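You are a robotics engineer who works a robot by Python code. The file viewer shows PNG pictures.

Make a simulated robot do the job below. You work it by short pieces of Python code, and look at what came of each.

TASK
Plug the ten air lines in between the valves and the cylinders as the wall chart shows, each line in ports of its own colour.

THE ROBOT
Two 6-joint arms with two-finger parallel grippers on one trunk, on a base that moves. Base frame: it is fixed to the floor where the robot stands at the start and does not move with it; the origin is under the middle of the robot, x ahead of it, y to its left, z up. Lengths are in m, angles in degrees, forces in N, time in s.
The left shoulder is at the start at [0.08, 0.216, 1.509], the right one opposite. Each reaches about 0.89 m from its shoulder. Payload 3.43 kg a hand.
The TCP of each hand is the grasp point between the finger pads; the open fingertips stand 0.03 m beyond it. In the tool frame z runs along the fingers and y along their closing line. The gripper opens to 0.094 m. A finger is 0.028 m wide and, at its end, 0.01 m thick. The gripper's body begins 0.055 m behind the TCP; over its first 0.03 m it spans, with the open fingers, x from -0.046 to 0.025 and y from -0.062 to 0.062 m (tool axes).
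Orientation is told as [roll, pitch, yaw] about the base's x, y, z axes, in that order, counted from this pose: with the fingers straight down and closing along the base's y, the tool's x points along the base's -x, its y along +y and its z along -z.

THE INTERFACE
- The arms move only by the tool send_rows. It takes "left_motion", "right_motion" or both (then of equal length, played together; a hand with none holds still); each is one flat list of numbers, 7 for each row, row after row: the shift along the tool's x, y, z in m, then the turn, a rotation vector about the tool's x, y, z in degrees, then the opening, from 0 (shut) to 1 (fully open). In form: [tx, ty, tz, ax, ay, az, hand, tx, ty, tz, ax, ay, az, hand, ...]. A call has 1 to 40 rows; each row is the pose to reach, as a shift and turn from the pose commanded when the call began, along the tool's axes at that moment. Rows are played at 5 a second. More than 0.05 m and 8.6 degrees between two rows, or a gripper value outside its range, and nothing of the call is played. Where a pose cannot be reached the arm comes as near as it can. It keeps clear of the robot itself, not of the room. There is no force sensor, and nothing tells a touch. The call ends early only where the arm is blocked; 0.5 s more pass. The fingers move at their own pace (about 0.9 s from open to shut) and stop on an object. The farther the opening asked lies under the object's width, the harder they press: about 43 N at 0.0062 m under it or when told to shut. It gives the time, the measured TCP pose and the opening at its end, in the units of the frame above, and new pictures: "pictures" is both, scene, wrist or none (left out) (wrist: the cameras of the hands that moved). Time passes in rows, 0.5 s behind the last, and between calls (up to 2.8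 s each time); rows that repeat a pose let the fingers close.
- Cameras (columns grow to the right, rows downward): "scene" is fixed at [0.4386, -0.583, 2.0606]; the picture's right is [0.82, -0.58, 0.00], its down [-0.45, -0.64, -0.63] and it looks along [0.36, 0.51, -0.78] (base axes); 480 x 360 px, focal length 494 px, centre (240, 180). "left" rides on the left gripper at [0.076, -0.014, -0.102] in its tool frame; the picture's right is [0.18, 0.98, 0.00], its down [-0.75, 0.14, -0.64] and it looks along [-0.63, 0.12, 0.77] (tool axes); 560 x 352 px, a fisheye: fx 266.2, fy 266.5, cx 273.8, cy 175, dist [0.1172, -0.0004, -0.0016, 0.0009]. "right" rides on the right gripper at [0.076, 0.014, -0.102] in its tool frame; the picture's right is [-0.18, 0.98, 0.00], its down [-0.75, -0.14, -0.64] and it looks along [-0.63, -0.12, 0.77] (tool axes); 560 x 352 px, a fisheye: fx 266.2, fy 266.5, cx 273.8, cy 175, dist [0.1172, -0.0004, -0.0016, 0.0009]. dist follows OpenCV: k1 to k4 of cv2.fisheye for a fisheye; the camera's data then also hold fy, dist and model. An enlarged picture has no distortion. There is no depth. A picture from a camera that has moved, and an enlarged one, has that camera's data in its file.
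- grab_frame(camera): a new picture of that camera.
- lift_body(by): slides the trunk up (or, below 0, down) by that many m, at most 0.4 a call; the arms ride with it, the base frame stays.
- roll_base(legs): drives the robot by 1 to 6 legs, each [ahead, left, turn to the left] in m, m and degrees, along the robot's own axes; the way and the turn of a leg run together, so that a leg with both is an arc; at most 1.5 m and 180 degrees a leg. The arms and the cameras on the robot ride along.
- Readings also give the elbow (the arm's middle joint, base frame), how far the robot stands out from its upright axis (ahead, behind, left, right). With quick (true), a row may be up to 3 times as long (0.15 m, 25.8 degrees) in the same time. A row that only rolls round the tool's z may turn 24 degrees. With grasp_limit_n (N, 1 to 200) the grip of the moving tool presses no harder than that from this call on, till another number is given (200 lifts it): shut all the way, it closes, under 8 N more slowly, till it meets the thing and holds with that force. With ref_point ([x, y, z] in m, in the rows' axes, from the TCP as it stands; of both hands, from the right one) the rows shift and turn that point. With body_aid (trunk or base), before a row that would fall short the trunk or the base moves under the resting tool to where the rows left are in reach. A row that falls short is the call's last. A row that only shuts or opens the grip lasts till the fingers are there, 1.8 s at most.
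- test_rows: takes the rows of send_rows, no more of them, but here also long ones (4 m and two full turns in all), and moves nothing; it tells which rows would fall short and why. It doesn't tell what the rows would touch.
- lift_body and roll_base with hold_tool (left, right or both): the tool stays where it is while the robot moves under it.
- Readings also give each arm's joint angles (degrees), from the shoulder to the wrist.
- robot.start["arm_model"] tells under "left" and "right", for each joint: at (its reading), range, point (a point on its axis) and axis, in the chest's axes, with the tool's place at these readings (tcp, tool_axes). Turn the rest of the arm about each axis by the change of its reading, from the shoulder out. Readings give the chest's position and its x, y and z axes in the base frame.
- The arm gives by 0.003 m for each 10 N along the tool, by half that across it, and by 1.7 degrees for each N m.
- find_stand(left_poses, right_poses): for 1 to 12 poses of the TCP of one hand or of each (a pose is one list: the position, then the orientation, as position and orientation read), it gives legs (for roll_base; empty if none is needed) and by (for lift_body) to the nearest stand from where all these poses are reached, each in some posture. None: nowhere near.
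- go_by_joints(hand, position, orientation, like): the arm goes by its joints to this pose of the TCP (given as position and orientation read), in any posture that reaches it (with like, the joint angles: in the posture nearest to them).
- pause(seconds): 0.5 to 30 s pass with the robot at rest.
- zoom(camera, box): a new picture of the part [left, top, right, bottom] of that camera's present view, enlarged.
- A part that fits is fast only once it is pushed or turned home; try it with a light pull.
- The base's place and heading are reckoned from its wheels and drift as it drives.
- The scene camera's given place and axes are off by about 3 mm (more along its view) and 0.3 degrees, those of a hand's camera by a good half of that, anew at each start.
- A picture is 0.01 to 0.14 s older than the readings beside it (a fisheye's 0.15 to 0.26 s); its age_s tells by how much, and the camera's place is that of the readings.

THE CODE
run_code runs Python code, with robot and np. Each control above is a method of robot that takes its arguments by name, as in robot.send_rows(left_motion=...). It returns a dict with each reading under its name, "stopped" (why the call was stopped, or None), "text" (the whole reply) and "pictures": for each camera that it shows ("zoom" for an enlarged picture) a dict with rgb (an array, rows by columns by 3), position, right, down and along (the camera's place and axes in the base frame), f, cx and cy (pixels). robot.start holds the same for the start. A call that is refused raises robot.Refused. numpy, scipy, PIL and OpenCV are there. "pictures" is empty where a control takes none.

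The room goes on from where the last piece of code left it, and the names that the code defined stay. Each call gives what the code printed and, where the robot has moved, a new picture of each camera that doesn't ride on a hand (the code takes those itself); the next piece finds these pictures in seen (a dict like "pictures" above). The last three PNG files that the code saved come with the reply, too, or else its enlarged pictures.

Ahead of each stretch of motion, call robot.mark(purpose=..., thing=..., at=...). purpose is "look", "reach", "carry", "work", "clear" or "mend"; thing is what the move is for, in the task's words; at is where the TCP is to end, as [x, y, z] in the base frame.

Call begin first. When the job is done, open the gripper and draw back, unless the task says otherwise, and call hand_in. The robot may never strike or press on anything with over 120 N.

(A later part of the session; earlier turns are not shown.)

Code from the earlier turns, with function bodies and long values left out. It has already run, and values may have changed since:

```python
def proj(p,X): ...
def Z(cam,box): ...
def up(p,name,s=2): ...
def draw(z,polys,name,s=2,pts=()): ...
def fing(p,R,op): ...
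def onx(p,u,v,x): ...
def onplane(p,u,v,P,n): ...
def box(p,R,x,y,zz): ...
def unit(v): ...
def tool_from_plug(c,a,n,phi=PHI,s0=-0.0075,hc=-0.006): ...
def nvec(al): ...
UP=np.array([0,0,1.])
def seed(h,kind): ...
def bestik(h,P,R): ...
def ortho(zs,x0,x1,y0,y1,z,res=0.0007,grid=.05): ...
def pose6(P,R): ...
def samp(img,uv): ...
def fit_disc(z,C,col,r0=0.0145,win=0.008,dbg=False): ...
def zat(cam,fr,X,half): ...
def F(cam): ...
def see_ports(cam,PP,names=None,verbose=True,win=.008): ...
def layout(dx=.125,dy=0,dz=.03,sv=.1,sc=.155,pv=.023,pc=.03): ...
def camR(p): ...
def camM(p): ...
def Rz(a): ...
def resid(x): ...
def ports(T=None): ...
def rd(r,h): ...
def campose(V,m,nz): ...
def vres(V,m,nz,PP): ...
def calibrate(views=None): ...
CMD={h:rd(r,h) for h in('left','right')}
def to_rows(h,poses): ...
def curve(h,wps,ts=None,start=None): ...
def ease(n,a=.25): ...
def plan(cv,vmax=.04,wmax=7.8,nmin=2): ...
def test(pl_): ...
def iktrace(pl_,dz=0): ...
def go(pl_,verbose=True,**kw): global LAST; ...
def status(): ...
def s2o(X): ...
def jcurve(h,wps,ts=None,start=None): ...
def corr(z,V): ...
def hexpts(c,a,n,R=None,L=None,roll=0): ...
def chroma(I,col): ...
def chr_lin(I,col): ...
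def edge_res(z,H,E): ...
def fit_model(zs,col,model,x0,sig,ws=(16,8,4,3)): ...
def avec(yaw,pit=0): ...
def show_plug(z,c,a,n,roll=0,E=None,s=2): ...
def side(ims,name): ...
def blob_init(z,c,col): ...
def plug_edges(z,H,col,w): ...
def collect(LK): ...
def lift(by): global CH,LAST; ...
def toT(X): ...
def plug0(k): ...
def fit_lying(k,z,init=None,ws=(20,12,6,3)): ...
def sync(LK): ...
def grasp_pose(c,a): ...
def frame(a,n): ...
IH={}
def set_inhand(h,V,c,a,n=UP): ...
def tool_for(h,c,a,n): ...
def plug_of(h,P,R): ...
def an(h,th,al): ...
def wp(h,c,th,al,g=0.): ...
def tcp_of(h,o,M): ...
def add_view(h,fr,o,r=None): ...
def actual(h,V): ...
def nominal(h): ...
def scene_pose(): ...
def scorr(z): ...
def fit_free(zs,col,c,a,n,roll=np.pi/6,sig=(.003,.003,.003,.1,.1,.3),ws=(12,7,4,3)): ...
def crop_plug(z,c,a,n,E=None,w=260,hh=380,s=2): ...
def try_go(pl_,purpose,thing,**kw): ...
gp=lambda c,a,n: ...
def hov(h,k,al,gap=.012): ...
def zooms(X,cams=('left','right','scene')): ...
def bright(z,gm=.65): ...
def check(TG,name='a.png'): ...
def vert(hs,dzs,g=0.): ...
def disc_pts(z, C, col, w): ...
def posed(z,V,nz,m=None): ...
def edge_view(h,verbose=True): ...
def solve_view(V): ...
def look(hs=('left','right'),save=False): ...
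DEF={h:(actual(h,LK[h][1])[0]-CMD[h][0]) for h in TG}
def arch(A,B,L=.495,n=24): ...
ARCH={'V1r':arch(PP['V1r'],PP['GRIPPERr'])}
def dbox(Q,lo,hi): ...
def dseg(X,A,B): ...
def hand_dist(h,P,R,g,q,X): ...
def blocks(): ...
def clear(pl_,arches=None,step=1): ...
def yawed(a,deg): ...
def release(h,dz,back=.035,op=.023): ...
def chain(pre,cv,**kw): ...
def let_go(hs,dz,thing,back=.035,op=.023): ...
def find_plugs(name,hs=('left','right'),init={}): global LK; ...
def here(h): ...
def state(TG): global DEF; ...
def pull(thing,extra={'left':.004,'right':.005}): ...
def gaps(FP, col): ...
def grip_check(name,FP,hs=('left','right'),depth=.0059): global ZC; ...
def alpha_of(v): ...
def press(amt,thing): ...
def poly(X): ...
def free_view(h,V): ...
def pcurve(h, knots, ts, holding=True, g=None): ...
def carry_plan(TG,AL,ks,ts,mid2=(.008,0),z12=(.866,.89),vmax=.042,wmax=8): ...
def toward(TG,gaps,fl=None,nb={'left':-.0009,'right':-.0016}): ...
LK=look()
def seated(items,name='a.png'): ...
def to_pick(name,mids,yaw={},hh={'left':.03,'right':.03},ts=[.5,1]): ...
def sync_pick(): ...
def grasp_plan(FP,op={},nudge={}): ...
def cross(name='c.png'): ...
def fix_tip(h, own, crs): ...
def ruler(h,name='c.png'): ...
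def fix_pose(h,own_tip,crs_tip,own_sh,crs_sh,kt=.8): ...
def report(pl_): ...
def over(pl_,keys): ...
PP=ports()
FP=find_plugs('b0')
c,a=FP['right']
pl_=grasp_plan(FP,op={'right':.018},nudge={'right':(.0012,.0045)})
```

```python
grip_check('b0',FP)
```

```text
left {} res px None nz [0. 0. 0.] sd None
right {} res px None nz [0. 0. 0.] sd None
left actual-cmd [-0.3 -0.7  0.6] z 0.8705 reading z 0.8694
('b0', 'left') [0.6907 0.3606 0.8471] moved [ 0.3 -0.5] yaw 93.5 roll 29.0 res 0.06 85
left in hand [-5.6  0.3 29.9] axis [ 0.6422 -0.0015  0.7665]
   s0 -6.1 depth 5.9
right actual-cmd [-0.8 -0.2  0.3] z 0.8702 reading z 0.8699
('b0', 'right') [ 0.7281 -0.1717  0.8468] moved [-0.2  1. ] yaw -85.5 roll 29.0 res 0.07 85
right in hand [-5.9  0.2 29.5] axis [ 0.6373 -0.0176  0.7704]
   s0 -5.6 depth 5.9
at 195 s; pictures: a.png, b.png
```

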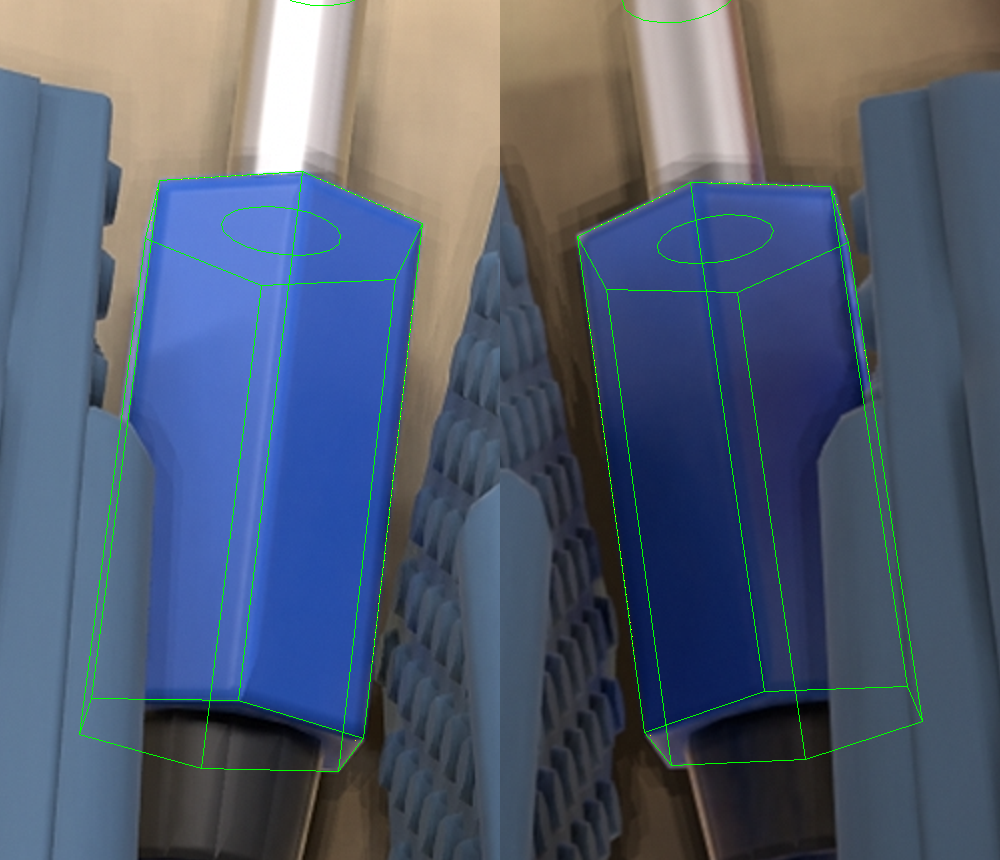

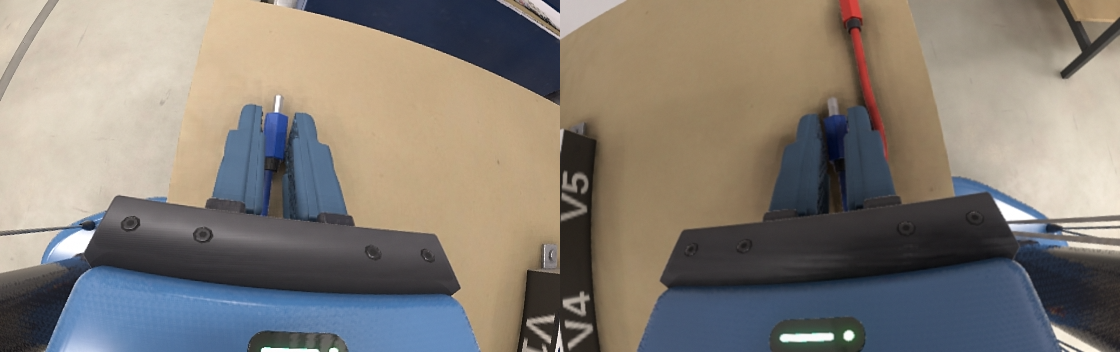

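```python
ARCH['V1r']=arch(PP['V1r'],PP['GRIPPERr'],L=.53)
TG={'left':'CLAMPb','right':'V2b'};AL={'left':32,'right':-8}
ks={'left':[((.79,.415,.965),70,72),((.92,.405,1.06),88,45),((1.04,.37,1.05),90,35)],
    'right':[((.805,.005,.965),70,-66),((.875,.105,1.05),88,-30),((.945,.128,1.005),90,-12)]}
pl_=carry_plan(TG,AL,ks,ts=[.10,.26,.47,.67,.84,1],mid2=(.01,.015),vmax=.04);print(len(pl_['left']));report(pl_);clear(pl_);over(pl_,('V1r','V1b'));test(pl_)
```

```text
38
0 [0.691 0.361 0.847] [ 0.729 -0.171  0.847] sep 0.534 tilt [0, 1] wrists 0.18
2 [0.691 0.36  0.85 ] [ 0.729 -0.171  0.85 ] sep 0.533 tilt [3, 3] wrists 0.20
4 [0.691 0.359 0.856] [ 0.728 -0.17   0.856] sep 0.530 tilt [8, 9] wrists 0.23
6 [0.691 0.357 0.864] [ 0.728 -0.168  0.864] sep 0.526 tilt [16, 16] wrists 0.27
8 [0.693 0.355 0.873] [ 0.729 -0.161  0.873] sep 0.517 tilt [27, 27] wrists 0.34
10 [0.698 0.354 0.883] [ 0.734 -0.145  0.883] sep 0.500 tilt [39, 39] wrists 0.42
12 [0.708 0.357 0.897] [ 0.742 -0.121  0.897] sep 0.479 tilt [49, 49] wrists 0.48
14 [0.734 0.382 0.92 ] [ 0.763 -0.075  0.921] sep 0.458 tilt [58, 58] wrists 0.53
16 [0.769 0.409 0.948] [ 0.79  -0.021  0.949] sep 0.431 tilt [66, 66] wrists 0.56
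18 [0.806 0.415 0.98 ] [0.815 0.023 0.979] sep 0.392 tilt [73, 73] wrists 0.57
20 [0.851 0.412 1.023] [0.839 0.064 1.017] sep 0.348 tilt [81, 81] wrists 0.55
22 [0.9   0.407 1.056] [0.864 0.097 1.046] sep 0.313 tilt [87, 87] wrists 0.51
24 [0.95  0.4   1.059] [0.892 0.113 1.046] sep 0.293 tilt [89, 89] wrists 0.46
26 [1.004 0.384 1.056] [0.924 0.124 1.027] sep 0.274 tilt [90, 90] wrists 0.41
28 [1.045 0.368 1.048] [0.948 0.128 1.001] sep 0.263 tilt [90, 90] wrists 0.38
30 [1.068 0.356 1.021] [0.963 0.129 0.972] sep 0.255 tilt [90, 90] wrists 0.36
32 [1.083 0.348 0.985] [0.972 0.13  0.944] sep 0.248 tilt [90, 90] wrists 0.35
34 [1.089 0.342 0.958] [0.976 0.13  0.923] sep 0.243 tilt [90, 90] wrists 0.35
36 [1.092 0.339 0.943] [0.978 0.13  0.913] sep 0.240 tilt [90, 90] wrists 0.34
left limit [20, 21, 22, 23, 24, 26, 27, 29, 31, 31, 30, 27, 24, 19, 14, 10, 7, 5, 3, 3, 4, 6, 9, 13, 17, 21, 25, 28, 31, 34, 38, 42, 46, 48, 51, 53, 54, 54] 
  lines  . . . . . . . . . . . . . . . . . . . . . . . . . . . . . . . . . . . . . .  
  blocks . . . . . . . . . . . . . . . . . . . . . . . . . . . . . . . . . . . 29fi 24fi 22fi 
right limit [13, 13, 13, 14, 15, 16, 18, 19, 21, 22, 23, 23, 22, 20, 19, 20, 21, 24, 27, 28, 27, 26, 26, 28, 31, 36, 40, 45, 49, 51, 54, 56, 58, 60, 62, 63, 64, 64] 
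  lines  . . . . . . . . . . . . . . . . . . . . . . . . . . . . . . . . . . . . . .  
  blocks . . . . . . . . . . . . . . . . . . . . . . . . . . . . . . . . . . . 27fi 23fi 22fi 
22 ['V1r -', 'V1b -']
24 ['V1r -', 'V1b -']
26 ['V1r 114', 'V1b -']
28 ['V1r 80', 'V1b 263']
30 ['V1r 50', 'V1b 231']
32 ['V1r 21', 'V1b 211']
34 ['V1r -1', 'V1b 196']
36 ['V1r -13', 'V1b 182']
left hand would fall short: row 13, 14, 15, 16, 17, 18, 19, 20, 21, 22, 23, 24, 25 (row 13: the arm would meet the robot's body; short by 0.01 m and 4.0 degrees; another posture of the arm reaches the last pose; with body_aid the robot looks for a place from which the rows are in reach)
at 195 s; pictures: scene
```

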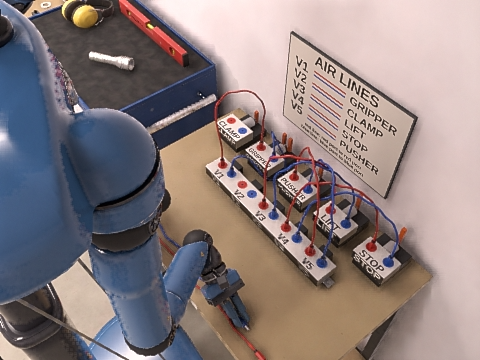

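```python
def tst(pl_): return robot.test_rows(**{h+'_motion':to_rows(h,ps) for h,ps in pl_.items()})['text'][:200]
for mid2,l3,r3,l4,r4 in (((.04,0),(.83,.375,.965),(.835,-.035,.965),(.93,.385,1.055),(.885,.085,1.045)),((.055,-.01),(.85,.36,.965),(.85,-.05,.965),(.935,.38,1.055),(.89,.08,1.045))):
    ks={'left':[(l3,70,66),(l4,88,42),((1.04,.37,1.05),90,35)],'right':[(r3,70,-62),(r4,88,-30),((.945,.125,1.005),90,-12)]}
    pl_=carry_plan(TG,AL,ks,ts=[.10,.27,.47,.67,.84,1],mid2=mid2,vmax=.04);print(len(pl_['left']));clear(pl_);over(pl_,('V1r',));print(tst(pl_))
```

```text
38
left limit [20, 21, 22, 23, 24, 26, 27, 29, 30, 30, 28, 26, 23, 19, 16, 13, 11, 10, 9, 9, 10, 11, 14, 17, 20, 23, 26, 29, 31, 34, 38, 42, 45, 48, 51, 52, 54, 54] 
  lines  . . . . . . . . . . . . . . . . . . . . . . . . . . . . . . . . . . . . . .  
  blocks . . . . . . . . . . . . . . . . . . . . . . . . . . . . . . . . . . . 29fi 24fi 22fi 
right limit [13, 13, 13, 14, 15, 16, 18, 19, 21, 22, 23, 22, 21, 19, 18, 18, 20, 22, 25, 29, 27, 26, 26, 28, 31, 35, 40, 45, 49, 51, 53, 56, 58, 60, 62, 63, 64, 64] 
  lines  . . . . . . . . . . . . . . . . . . . . . . . . . . . . . . . . . . . . . .  
  blocks . . . . . . . . . . . . . . . . . . . . . . . . . . . . . . . . . . . 27fi 23fi 22fi 
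22 ['V1r -']
24 ['V1r -']
26 ['V1r 106']
28 ['V1r 79']
30 ['V1r 50']
32 ['V1r 20']
34 ['V1r -1']
36 ['V1r -13']
every row is in reach
38
left limit [20, 21, 22, 23, 24, 26, 27, 29, 29, 29, 27, 25, 23, 19, 16, 13, 12, 11, 11, 11, 11, 12, 15, 17, 20, 23, 26, 29, 31, 34, 38, 42, 45, 48, 51, 52, 54, 54] 
  lines  . . . . . . . . . . . . . . . . . . . . . . . . . . . . . . . . . . . . . .  
  blocks . . . . . . . . . . . . . . . . . . . . . . . . . . . . . . . . . . . 29fi 24fi 22fi 
right limit [13, 13, 13, 14, 15, 16, 18, 19, 21, 22, 23, 22, 21, 19, 17, 17, 19, 21, 24, 28, 28, 27, 27, 28, 31, 35, 40, 45, 49, 51, 53, 56, 58, 60, 62, 63, 64, 64] 
  lines  . . . . . . . . . . . . . . . . . . . . . . . . . . . . . . . . . . . . . .  
  blocks . . . . . . . . . . . . . . . . . . . . . . . . . . . . . . . . . . . 27fi 23fi 22fi 
22 ['V1r -']
24 ['V1r -']
26 ['V1r 106']
28 ['V1r 79']
30 ['V1r 50']
32 ['V1r 20']
34 ['V1r -1']
36 ['V1r -13']
every row is in reach
at 195 s; pictures: scene
```

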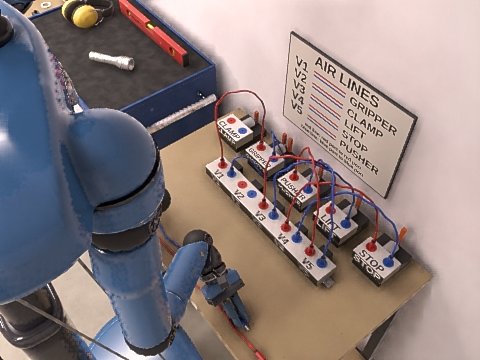

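```python
try_go(pl_,'carry','blue air line from V2 to CLAMP')
```

```text
left [1.0707 0.3515 0.9593] err mm [-0.8  1.7 -1.4] deg [-0.05  0.09  0.  ] open 0.0137 [18.8, 18.3, 0.0, 68.0, 32.8, -61.4, -57.4]
right [0.9534 0.1256 0.9297] err mm [-2.   0.6 -0.6] deg [ 0.03 -0.21  0.62] open 0.0135 [-40.6, 8.9, 0.0, 75.8, -23.0, -50.7, 38.8]
chest [0.4374, 0.0487, 1.5071] t 202.6
at 203 s; pictures: scene
```

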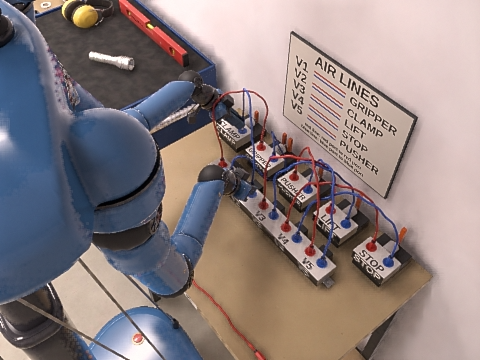

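```python
state(TG);cross();up(Z('scene',[180,60,340,250]),'b.png',1)
```

```text
left {'CLAMPr': 72, 'CLAMPb': 68, 'GRIPPERr': 59, 'GRIPPERb': 60, 'PUSHERr': 59, 'PUSHERb': 12} res px 0.15 nz [-0.7  0.1  0.1] sd [0.07 0.03 0.05]
right {'V1r': 59, 'CLAMPr': 34, 'V1b': 53, 'V2r': 72, 'GRIPPERr': 33, 'V2b': 68, 'GRIPPERb': 25, 'V3r': 60, 'V3b': 59, 'PUSHERb': 34, 'V4r': 59, 'LIFTr': 53, 'V4b': 49} res px 0.33 nz [ 0.5 -0.6  0.1] sd [0.03 0.04 0.02]
left CLAMPb tip-port mm [0.18 0.03 7.73]  n -0.14 b 0.11 tilt [-0.3 -0.1]
right V2b tip-port mm [-0.38 -0.32  8.33]  n 0.44 b -0.24 tilt [ 0.2 -0.1]
give mm {'left': array([-0.5,  0.6, -0.2]), 'right': array([-1.5, -0.6,  0.3])}
left px per mm along n [18.1 -4.7]
at 203 s; pictures: a.png, c.png, b.png
```

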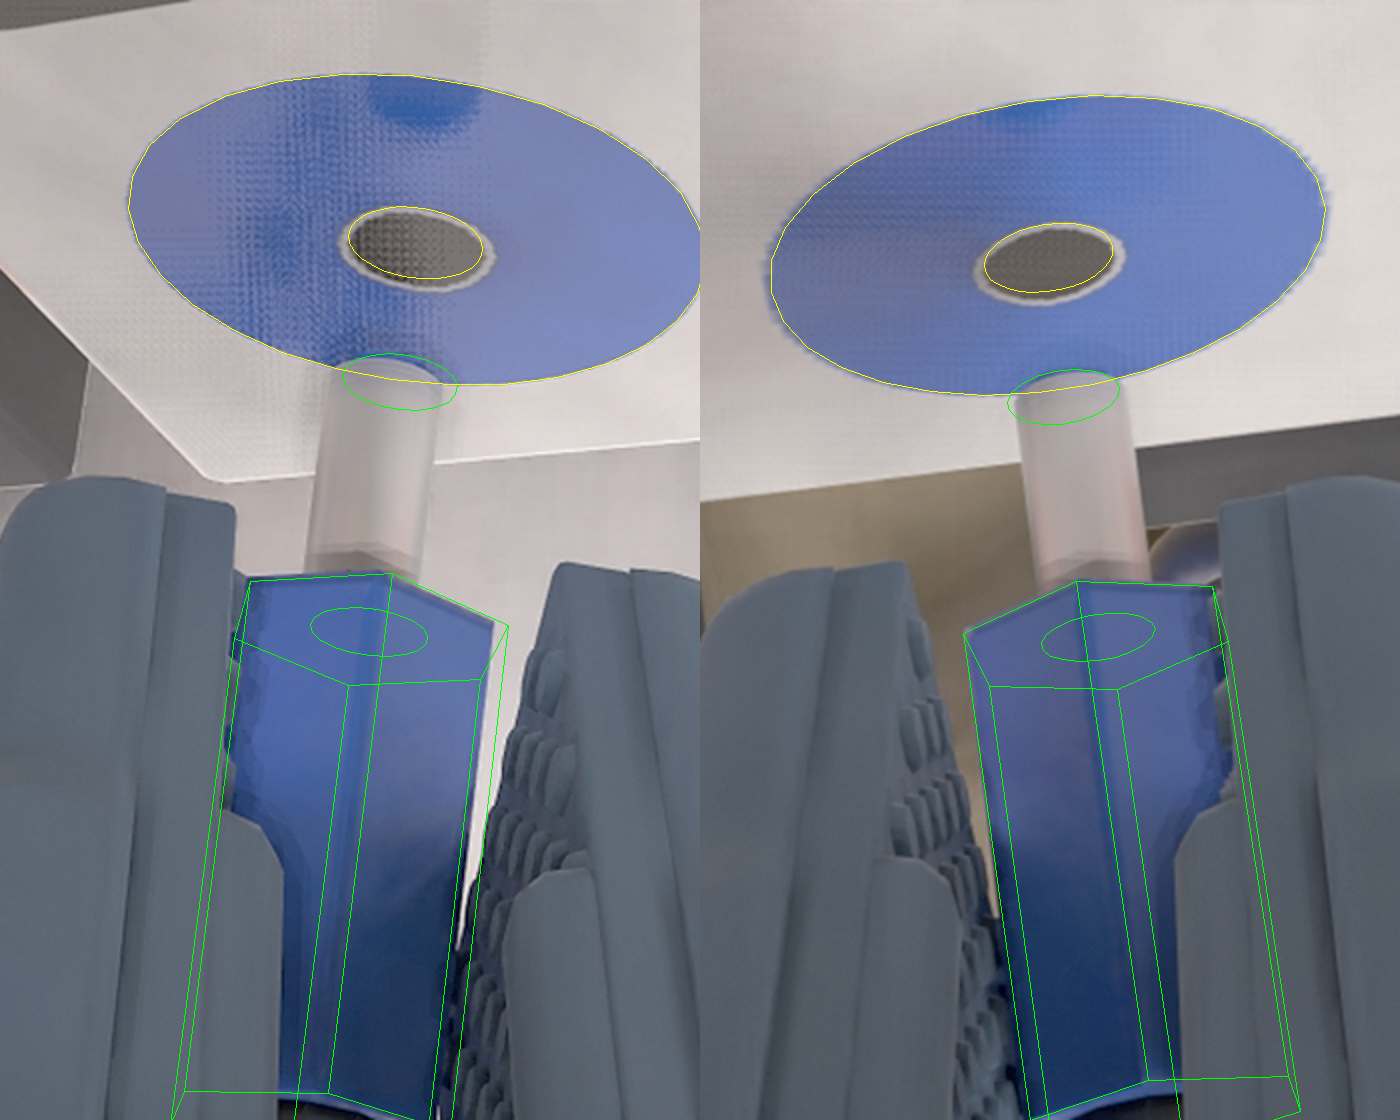

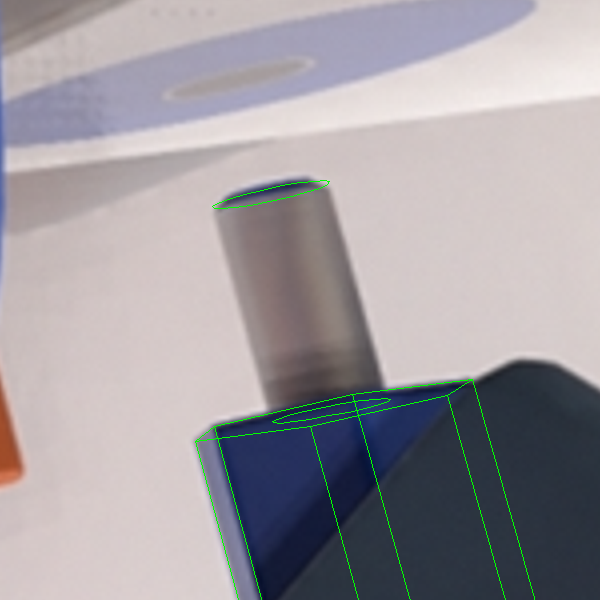

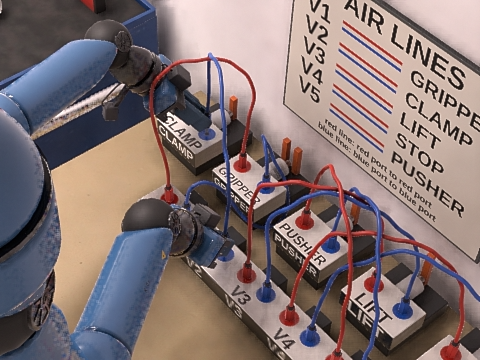

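```python
fix_tip('left',(-15,2),(0,0))
P,R=actual('right',LK['right'][1]);c,a,n=plug_of('right',P,R);b=np.cross(-UP,unit([n[0],n[1],0]));IH['right']=(IH['right'][0]+R.T@b*.00035,IH['right'][1])
pl_=toward(TG,[.0055,.003,.0005,-.002,-.004],fl=[.8],nb={'left':-.0003,'right':-.002})
for h in pl_: print(h,((pl_[h][-1][0]-CMD[h][0])*1e3).round(2))
_=try_go(pl_,'work','blue air line into V2 and CLAMP')
```

```text
left tip off (n,b,a) mm [ 0.23 -0.77 -0.22] [0.0001 0.0001]
left [  0.45   0.31 -11.81]
right [  2.54   0.28 -12.28]
left [1.0705 0.3517 0.949 ] err mm [-1.   1.   0.3] deg [ 0.37 -0.26  0.16] open 0.0137 [18.7, 18.6, 0.0, 65.6, 33.3, -59.1, -58.9]
right [0.9564 0.1271 0.9186] err mm [-0.1  2.4  0.3] deg [-0.05 -0.22  0.12] open 0.0135 [-40.4, 9.8, 0.0, 72.3, -23.8, -48.3, 40.0]
chest [0.4363, 0.0499, 1.507] t 204.1
at 204 s; pictures: scene, 1755_zoom.png, 1756_zoom.png
```

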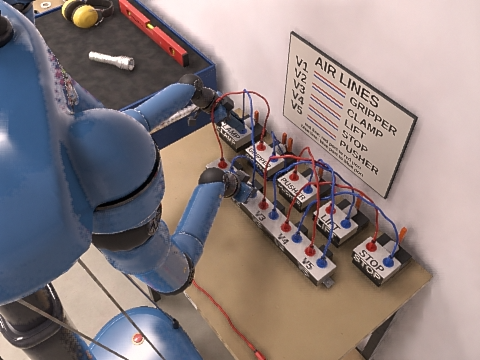

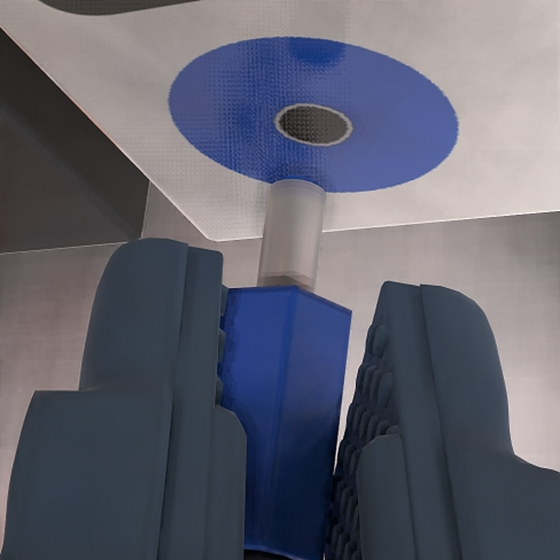

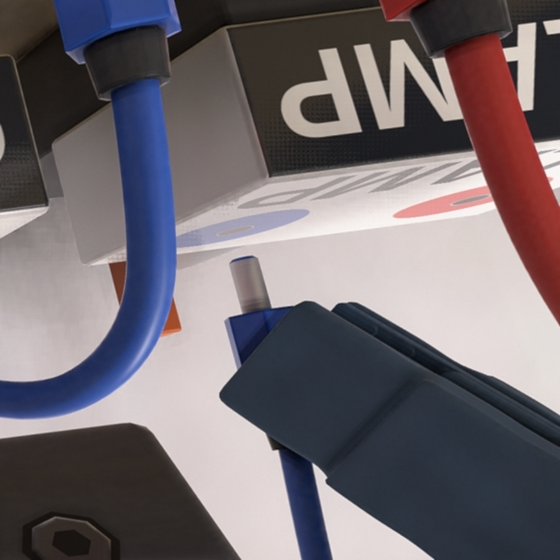

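```python
state(TG)
```

```text
left {'CLAMPr': 72, 'CLAMPb': 61, 'V2r': 13, 'GRIPPERr': 59, 'GRIPPERb': 60, 'PUSHERr': 59, 'PUSHERb': 12} res px 0.2 nz [-0.7  1.1  0.6] sd [0.06 0.02 0.03]
right {'V1r': 59, 'V1b': 42, 'V2r': 72, 'GRIPPERr': 26, 'V2b': 61, 'V3r': 60, 'V3b': 59, 'PUSHERb': 13, 'V4r': 59, 'LIFTr': 40, 'V4b': 39} res px 0.32 nz [ 1.  -0.8  1.1] sd [0.03 0.04 0.02]
left CLAMPb tip-port mm [ 0.15  0.01 -2.9 ]  n -0.12 b 0.08 tilt [0.2 0.3]
right V2b tip-port mm [ 1.8   0.28 -3.09]  n -1.82 b -0.08 tilt [ 0.3 -0.1]
give mm {'left': array([-0.3, -0.1,  1.1]), 'right': array([-0.4,  0. ,  0.8])}
at 204 s; pictures: a.png
```

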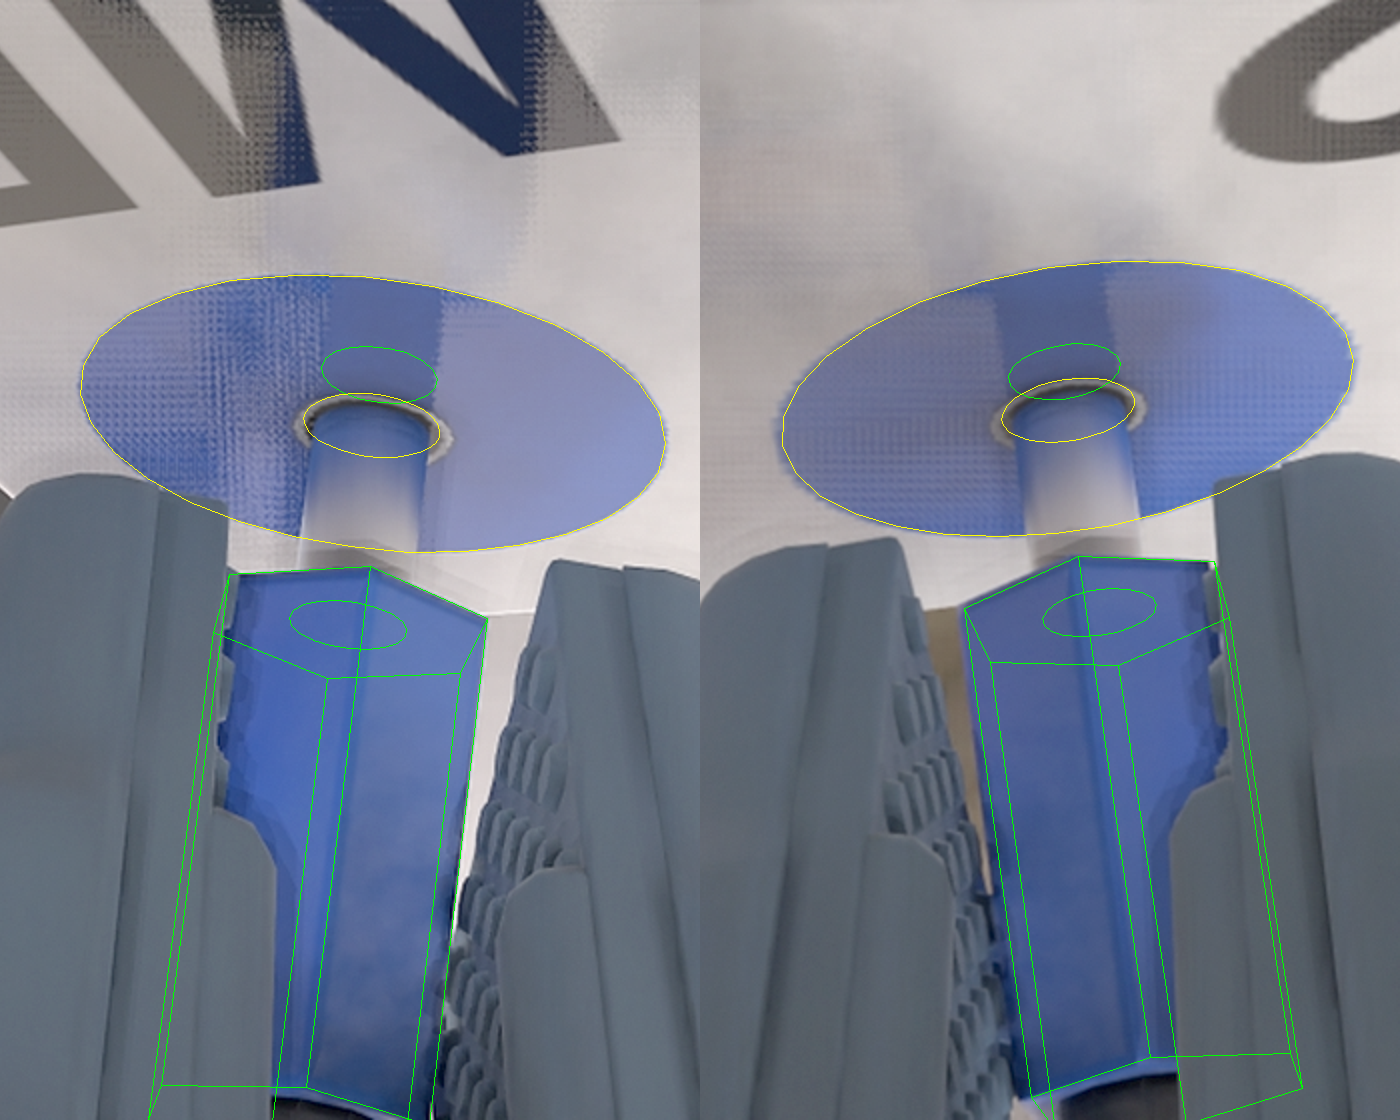

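```python
_=press({'left':.020,'right':.019},'blue air line into V2 and CLAMP')
```

```text
left [1.0707 0.3501 0.9382] err mm [-0.6 -0.5  9.5] deg [-0.04 -1.29  0.19] open 0.0137 [19.0, 19.5, 0.0, 61.3, 35.4, -56.0, -61.8]
right [0.9549 0.1264 0.9073] err mm [-1.4  1.7  8. ] deg [-0.01 -1.23 -0.11] open 0.0135 [-40.6, 10.6, 0.0, 68.5, -26.0, -45.1, 42.3]
chest [0.4322, 0.0489, 1.5064] t 205.4
at 205 s; pictures: scene
```

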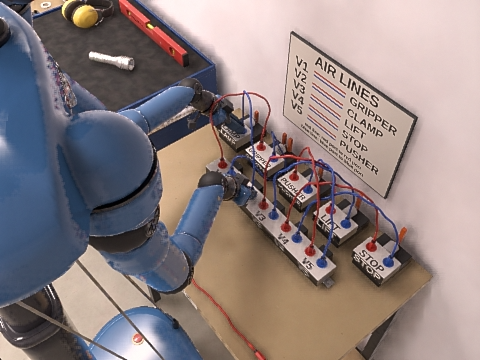

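```python
state(TG);cross()
```

```text
left {'CLAMPr': 72, 'V1b': 14, 'GRIPPERr': 59, 'GRIPPERb': 60, 'PUSHERr': 50, 'PUSHERb': 16} res px 0.22 nz [-0.6  0.2  1. ] sd [0.08 0.04 0.03]
right {'V1r': 48, 'V1b': 36, 'V2r': 72, 'V2b': 12, 'V3r': 59, 'V3b': 58, 'V4r': 59, 'V4b': 35} res px 0.3 nz [-0.5 -0.8  0.8] sd [0.04 0.04 0.02]
left CLAMPb tip-port mm [  0.22   0.03 -13.66]  n -0.18 b 0.14 tilt [0.9 0.2]
right V2b tip-port mm [  1.75   0.3  -13.68]  n -1.77 b -0.05 tilt [ 1.1 -0.1]
give mm {'left': array([-0.6,  0.1, 10.1]), 'right': array([-0.9, -0. ,  8.9])}
left px per mm along n [18.2 -4.8]
at 205 s; pictures: a.png, c.png
```

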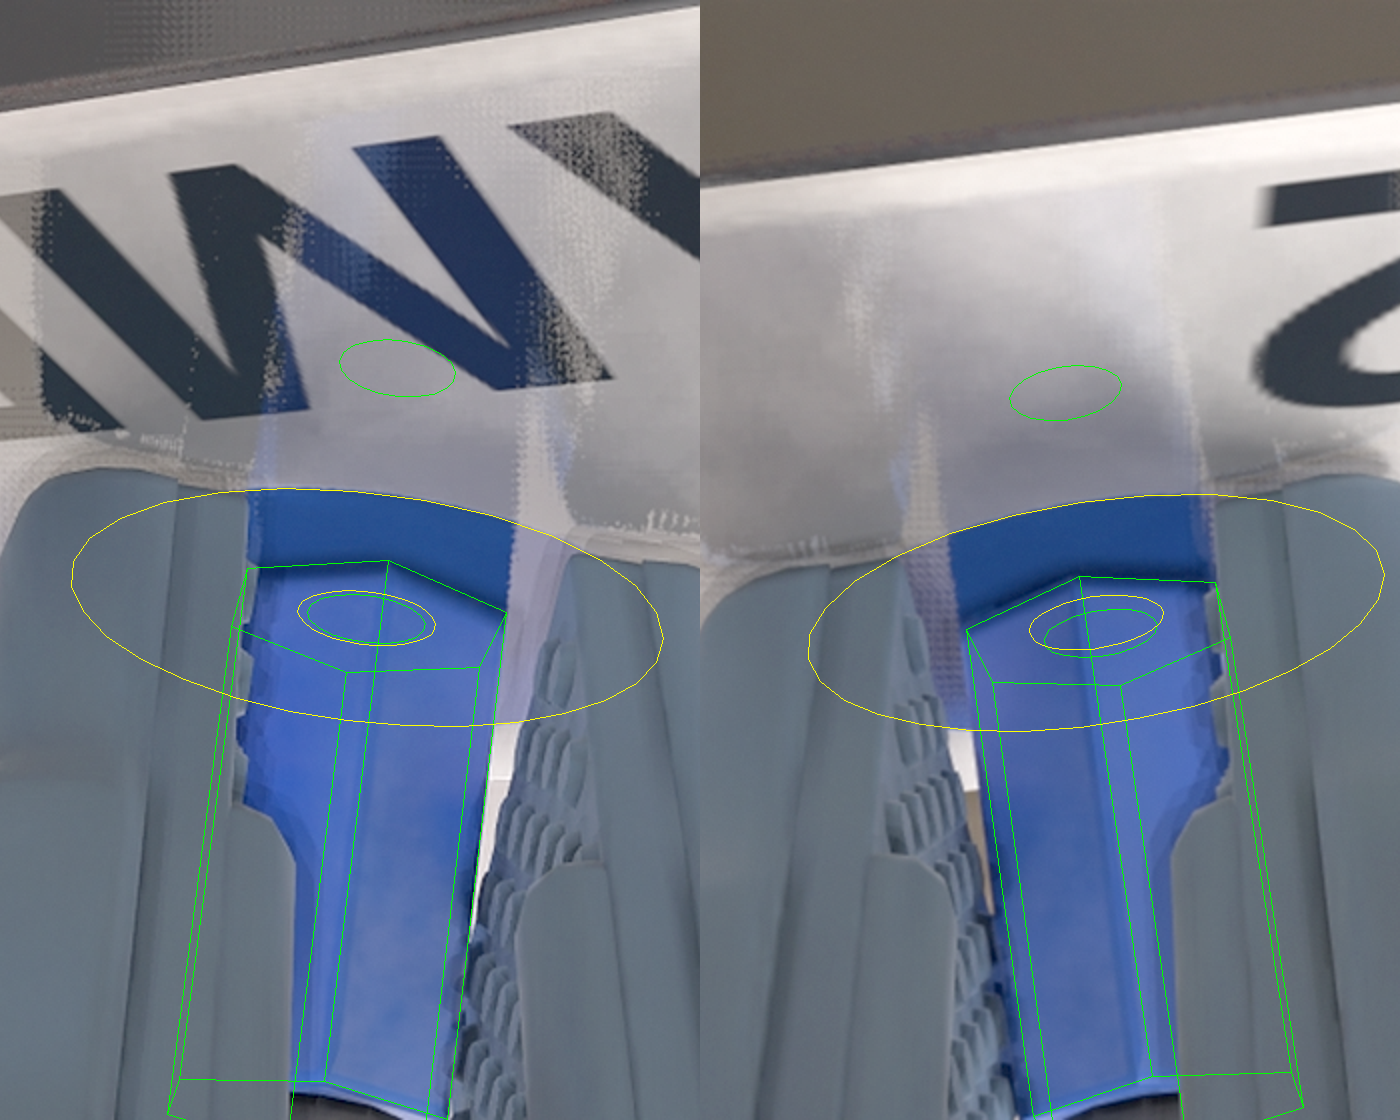

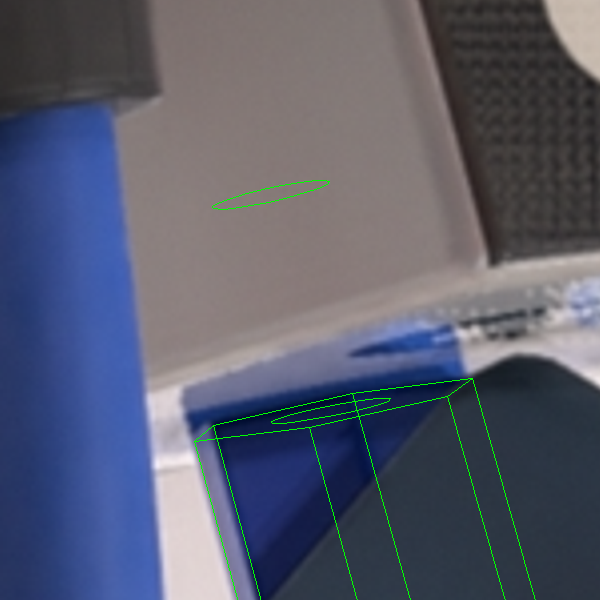

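```python
_=pull('blue air line in V2 and CLAMP',extra={'left':.005,'right':.005})
```

```text
left [1.0713 0.3512 0.9384] err mm [-0.   0.6 -5.3] deg [0.47 0.38 0.07] open 0.0137 [18.5, 18.9, 0.0, 63.8, 33.2, -58.2, -59.3]
right [0.9568 0.1256 0.9092] err mm [ 0.5  0.9 -4. ] deg [-0.31  0.34 -0.11] open 0.0135 [-40.3, 10.1, 0.0, 70.6, -23.9, -47.4, 40.3]
chest [0.4386, 0.0511, 1.5073] t 206.3
at 206 s; pictures: scene
```

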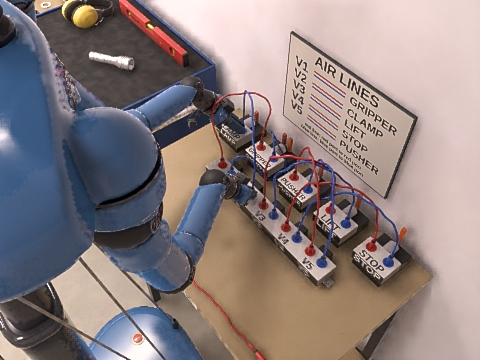

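```python
state(TG)
```

```text
left {'CLAMPr': 72, 'V1b': 16, 'CLAMPb': 13, 'GRIPPERr': 59, 'GRIPPERb': 60, 'PUSHERr': 50, 'PUSHERb': 12} res px 0.18 nz [-1.9  1.2 -0.4] sd [0.07 0.03 0.03]
right {'V1r': 56, 'V1b': 37, 'V2r': 72, 'V2b': 12, 'V3r': 59, 'V3b': 56, 'V4r': 59, 'V4b': 34} res px 0.33 nz [ 0.1 -0.3  1.8] sd [0.04 0.04 0.02]
left CLAMPb tip-port mm [  0.07   0.1  -13.59]  n -0.01 b 0.12 tilt [-0.2  0.4]
right V2b tip-port mm [  1.66   0.28 -13.78]  n -1.68 b -0.06 tilt [-0.3 -0.3]
give mm {'left': array([ 0.1, -0.1, -4.5]), 'right': array([ 0.2,  0.2, -4.5])}
at 206 s; pictures: a.png
```

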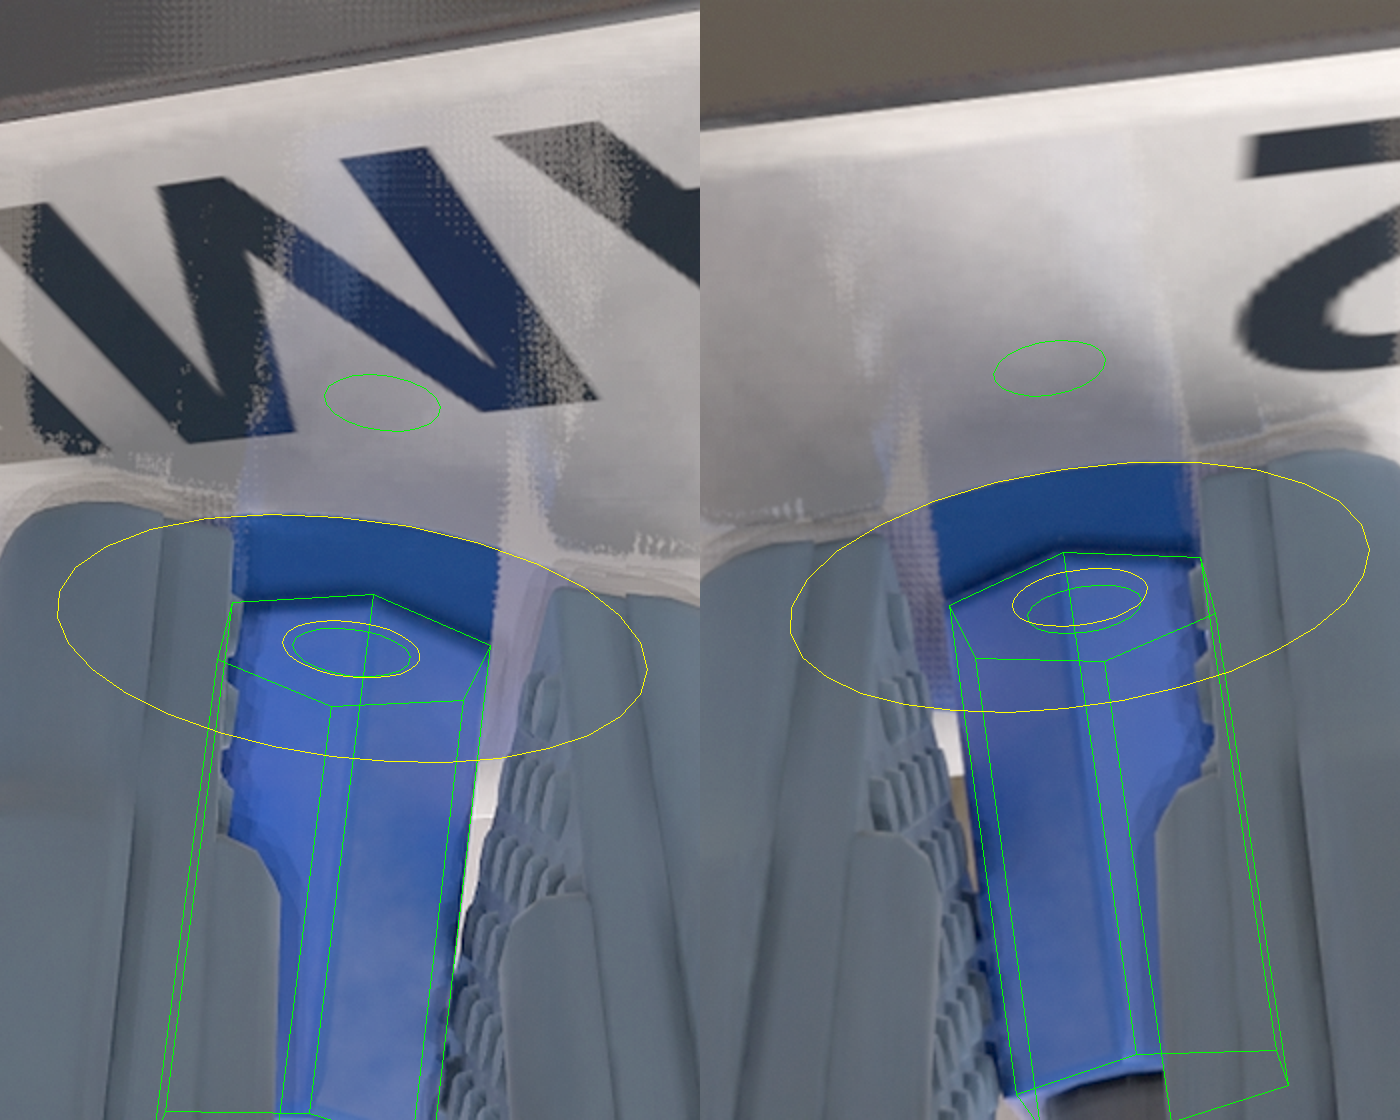

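```python
let_go(TG,{h:DEF[h][2] for h in TG},'blue air line in V2 and CLAMP')
PP=ports();ARCH['V2b']=arch(PP['V2b'],PP['CLAMPb'],L=.52)
```

```text
at 208 s; pictures: scene
```

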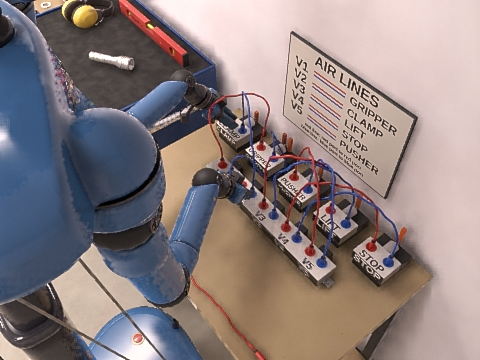

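```python
LK.update(look());seated([('left','CLAMPb'),('right','V2b'),('right','V3r'),('right','V1b')])
z=scorr(Z('scene',[200,80,420,300]));draw(z,[ARCH['V2b'],ARCH['V1r']],'c.png',s=2)
z=scorr(Z('scene',[130,170,330,360]));draw(z,[[c-a*.013,c+a*.027] for c,a in(plug0(('r0','left')),plug0(('r0','right')))],'b.png',s=2)
pl_=to_pick('r0',{'left':[((.965,.385,.97),88,36),((.81,.33,.94),52,58)],'right':[((.905,.085,.93),78,-25),((.80,-.10,.915),42,-62)]},yaw={'left':-3},hh={'left':.022,'right':.03},ts=[.25,.58,1])
print(len(pl_['left']));clear(pl_)
print([round(float(np.linalg.norm((a[0]-.205*a[1][:,2])-(b[0]-.205*b[1][:,2]))),2) for a,b in zip(pl_['left'],pl_['right'])])
print(tst(pl_))
```

```text
left {'CLAMPr': 72, 'CLAMPb': 60, 'V2r': 38, 'GRIPPERr': 59, 'V2b': 35, 'GRIPPERb': 60, 'PUSHERr': 55} res px 0.26 nz [-2.   0.2  0.3] sd [0.08 0.03 0.04]
right {'V1r': 59, 'CLAMPr': 39, 'V1b': 52, 'V2r': 72, 'GRIPPERr': 35, 'V2b': 61, 'V3r': 61, 'V3b': 59, 'PUSHERb': 30, 'V4r': 59, 'LIFTr': 54, 'V4b': 60, 'V5r': 31} res px 0.3 nz [-0.7 -0.8  0.7] sd [0.03 0.04 0.02]
left CLAMPb shoulder gap mm 0.24 res 0.06 42
right V2b shoulder gap mm 2.77 res 0.26 71
right V3r shoulder gap mm 0.24 res 0.15 72
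right V1b shoulder gap mm 0.16 res 0.09 49
29
left limit [50, 50, 49, 47, 45, 43, 40, 37, 34, 32, 28, 24, 21, 18, 15, 14, 13, 12, 12, 12, 11, 10, 8, 7, 6, 5, 4, 3, 3] 
  lines  20fi 24fi . . . . . . . . . . . . . . . . . . . . . . . . . . .  
  blocks 28fi 30fi . . . . . . . . . . . . . . . . . . . . . . . . . . . 
right limit [62, 62, 61, 61, 59, 58, 55, 52, 48, 44, 38, 31, 25, 20, 15, 13, 11, 10, 11, 12, 13, 15, 17, 19, 20, 21, 22, 22, 22] 
  lines  18fi 19fi 22fi 26fi . . . . . . . . . . . . . . . . . . . . . . . . .  
  blocks 27fi 28fi 30fi . . . . . . . . . . . . . . . . . . . . . . . . . . 
[0.36, 0.36, 0.37, 0.37, 0.38, 0.39, 0.41, 0.42, 0.44, 0.45, 0.46, 0.47, 0.47, 0.46, 0.44, 0.42, 0.4, 0.37, 0.35, 0.32, 0.29, 0.26, 0.24, 0.22, 0.21, 0.2, 0.19, 0.19, 0.19]
every row is in reach
at 208 s; pictures: scene, a.png, c.png, b.png
```

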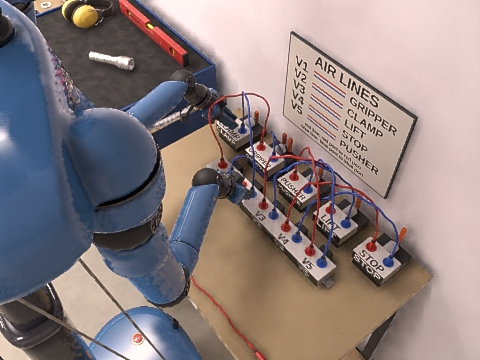

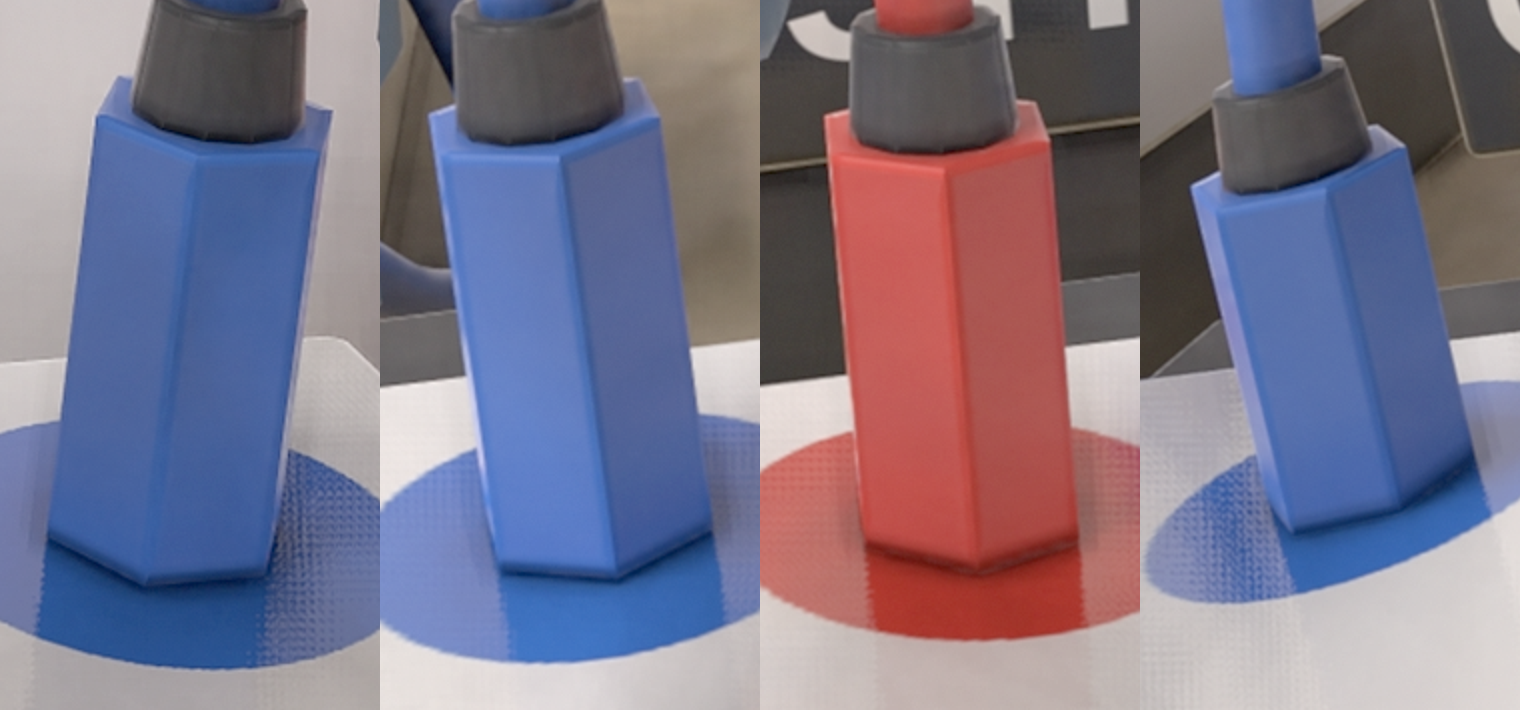

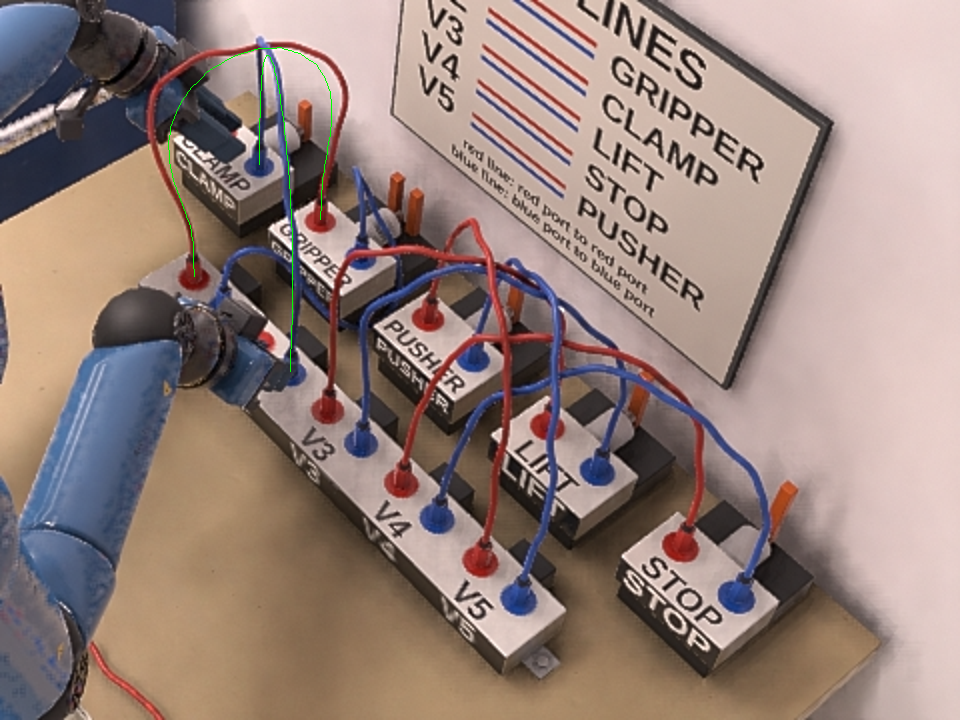

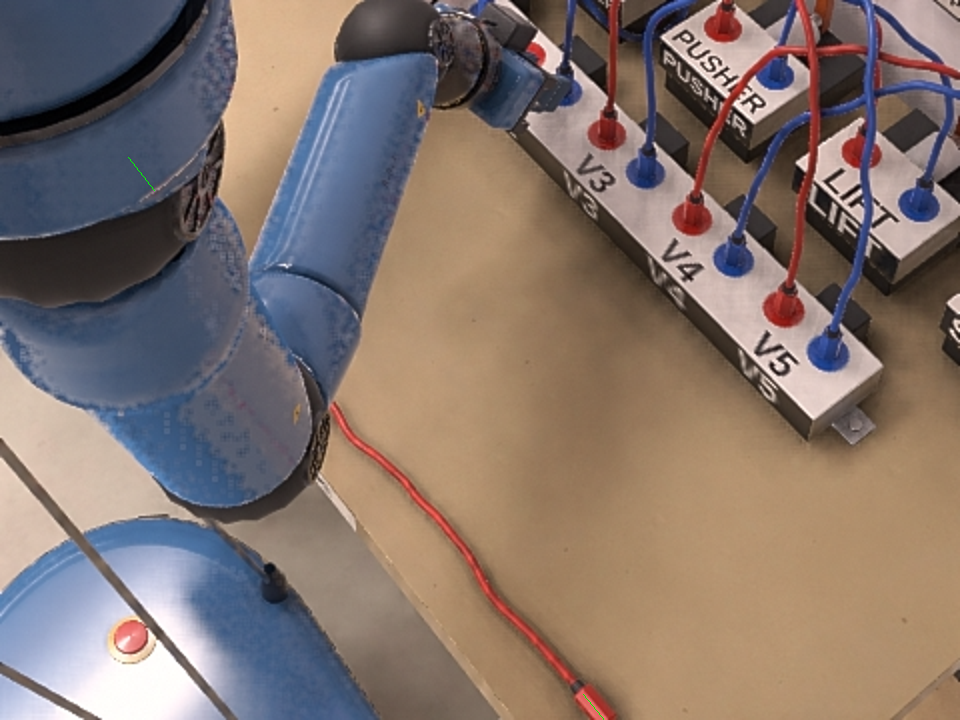

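```python
fr,V=LK['right'];c=PP['V2b']+UP*.013;z=corr(zat('right',fr,c,46),V);ims=[]
for gap in(0,.0028):
    im=show_plug(bright(z),c+UP*gap,-UP,nvec(-8),np.pi/6);u,v=proj(z,c)*2;ims.append(im.crop((u-220,v-380,u+220,v+330)).rotate(180))
side(ims,'a.png')
```

```text
at 208 s; pictures: a.png
```

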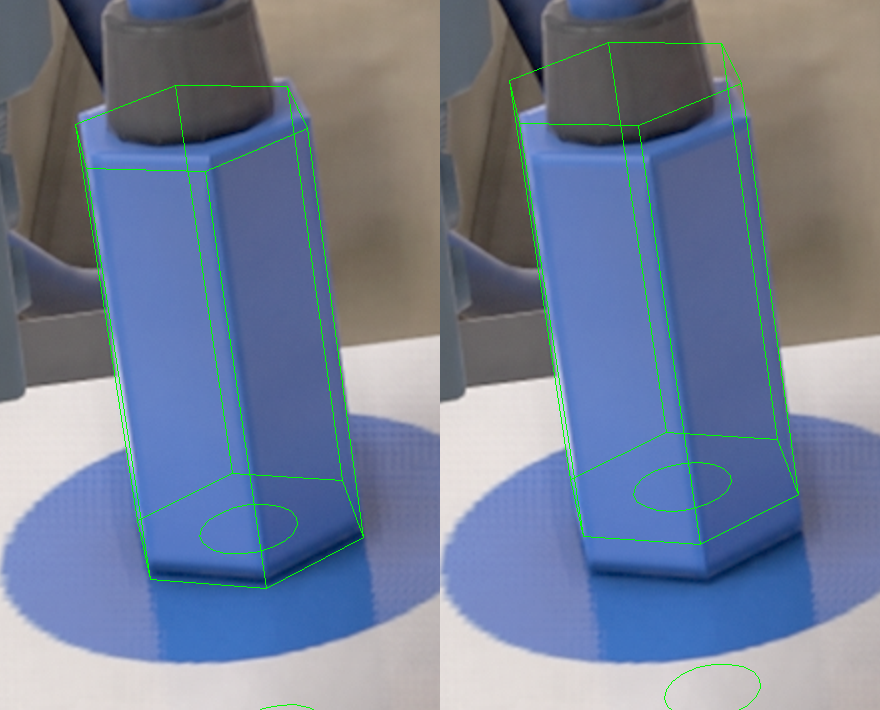

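```python
_=try_go(pl_,'reach','red air line for V2 to CLAMP')
```

```text
left [0.6721 0.2433 0.8906] err mm [ 0.  -2.  -1.3] deg [ 0.2  -0.25  0.29] open 0.0232 [-49.0, -14.7, 0.0, 88.3, -32.8, -112.2, -42.2]
right [ 0.7093 -0.2478  0.8987] err mm [-2.2  3.2 -1.2] deg [-0.1  -0.07 -0.02] open 0.0237 [-22.2, -21.2, 0.0, 94.9, -46.6, -93.4, -65.3]
chest [0.4369, 0.0493, 1.506] t 214.6
at 215 s; pictures: scene
```

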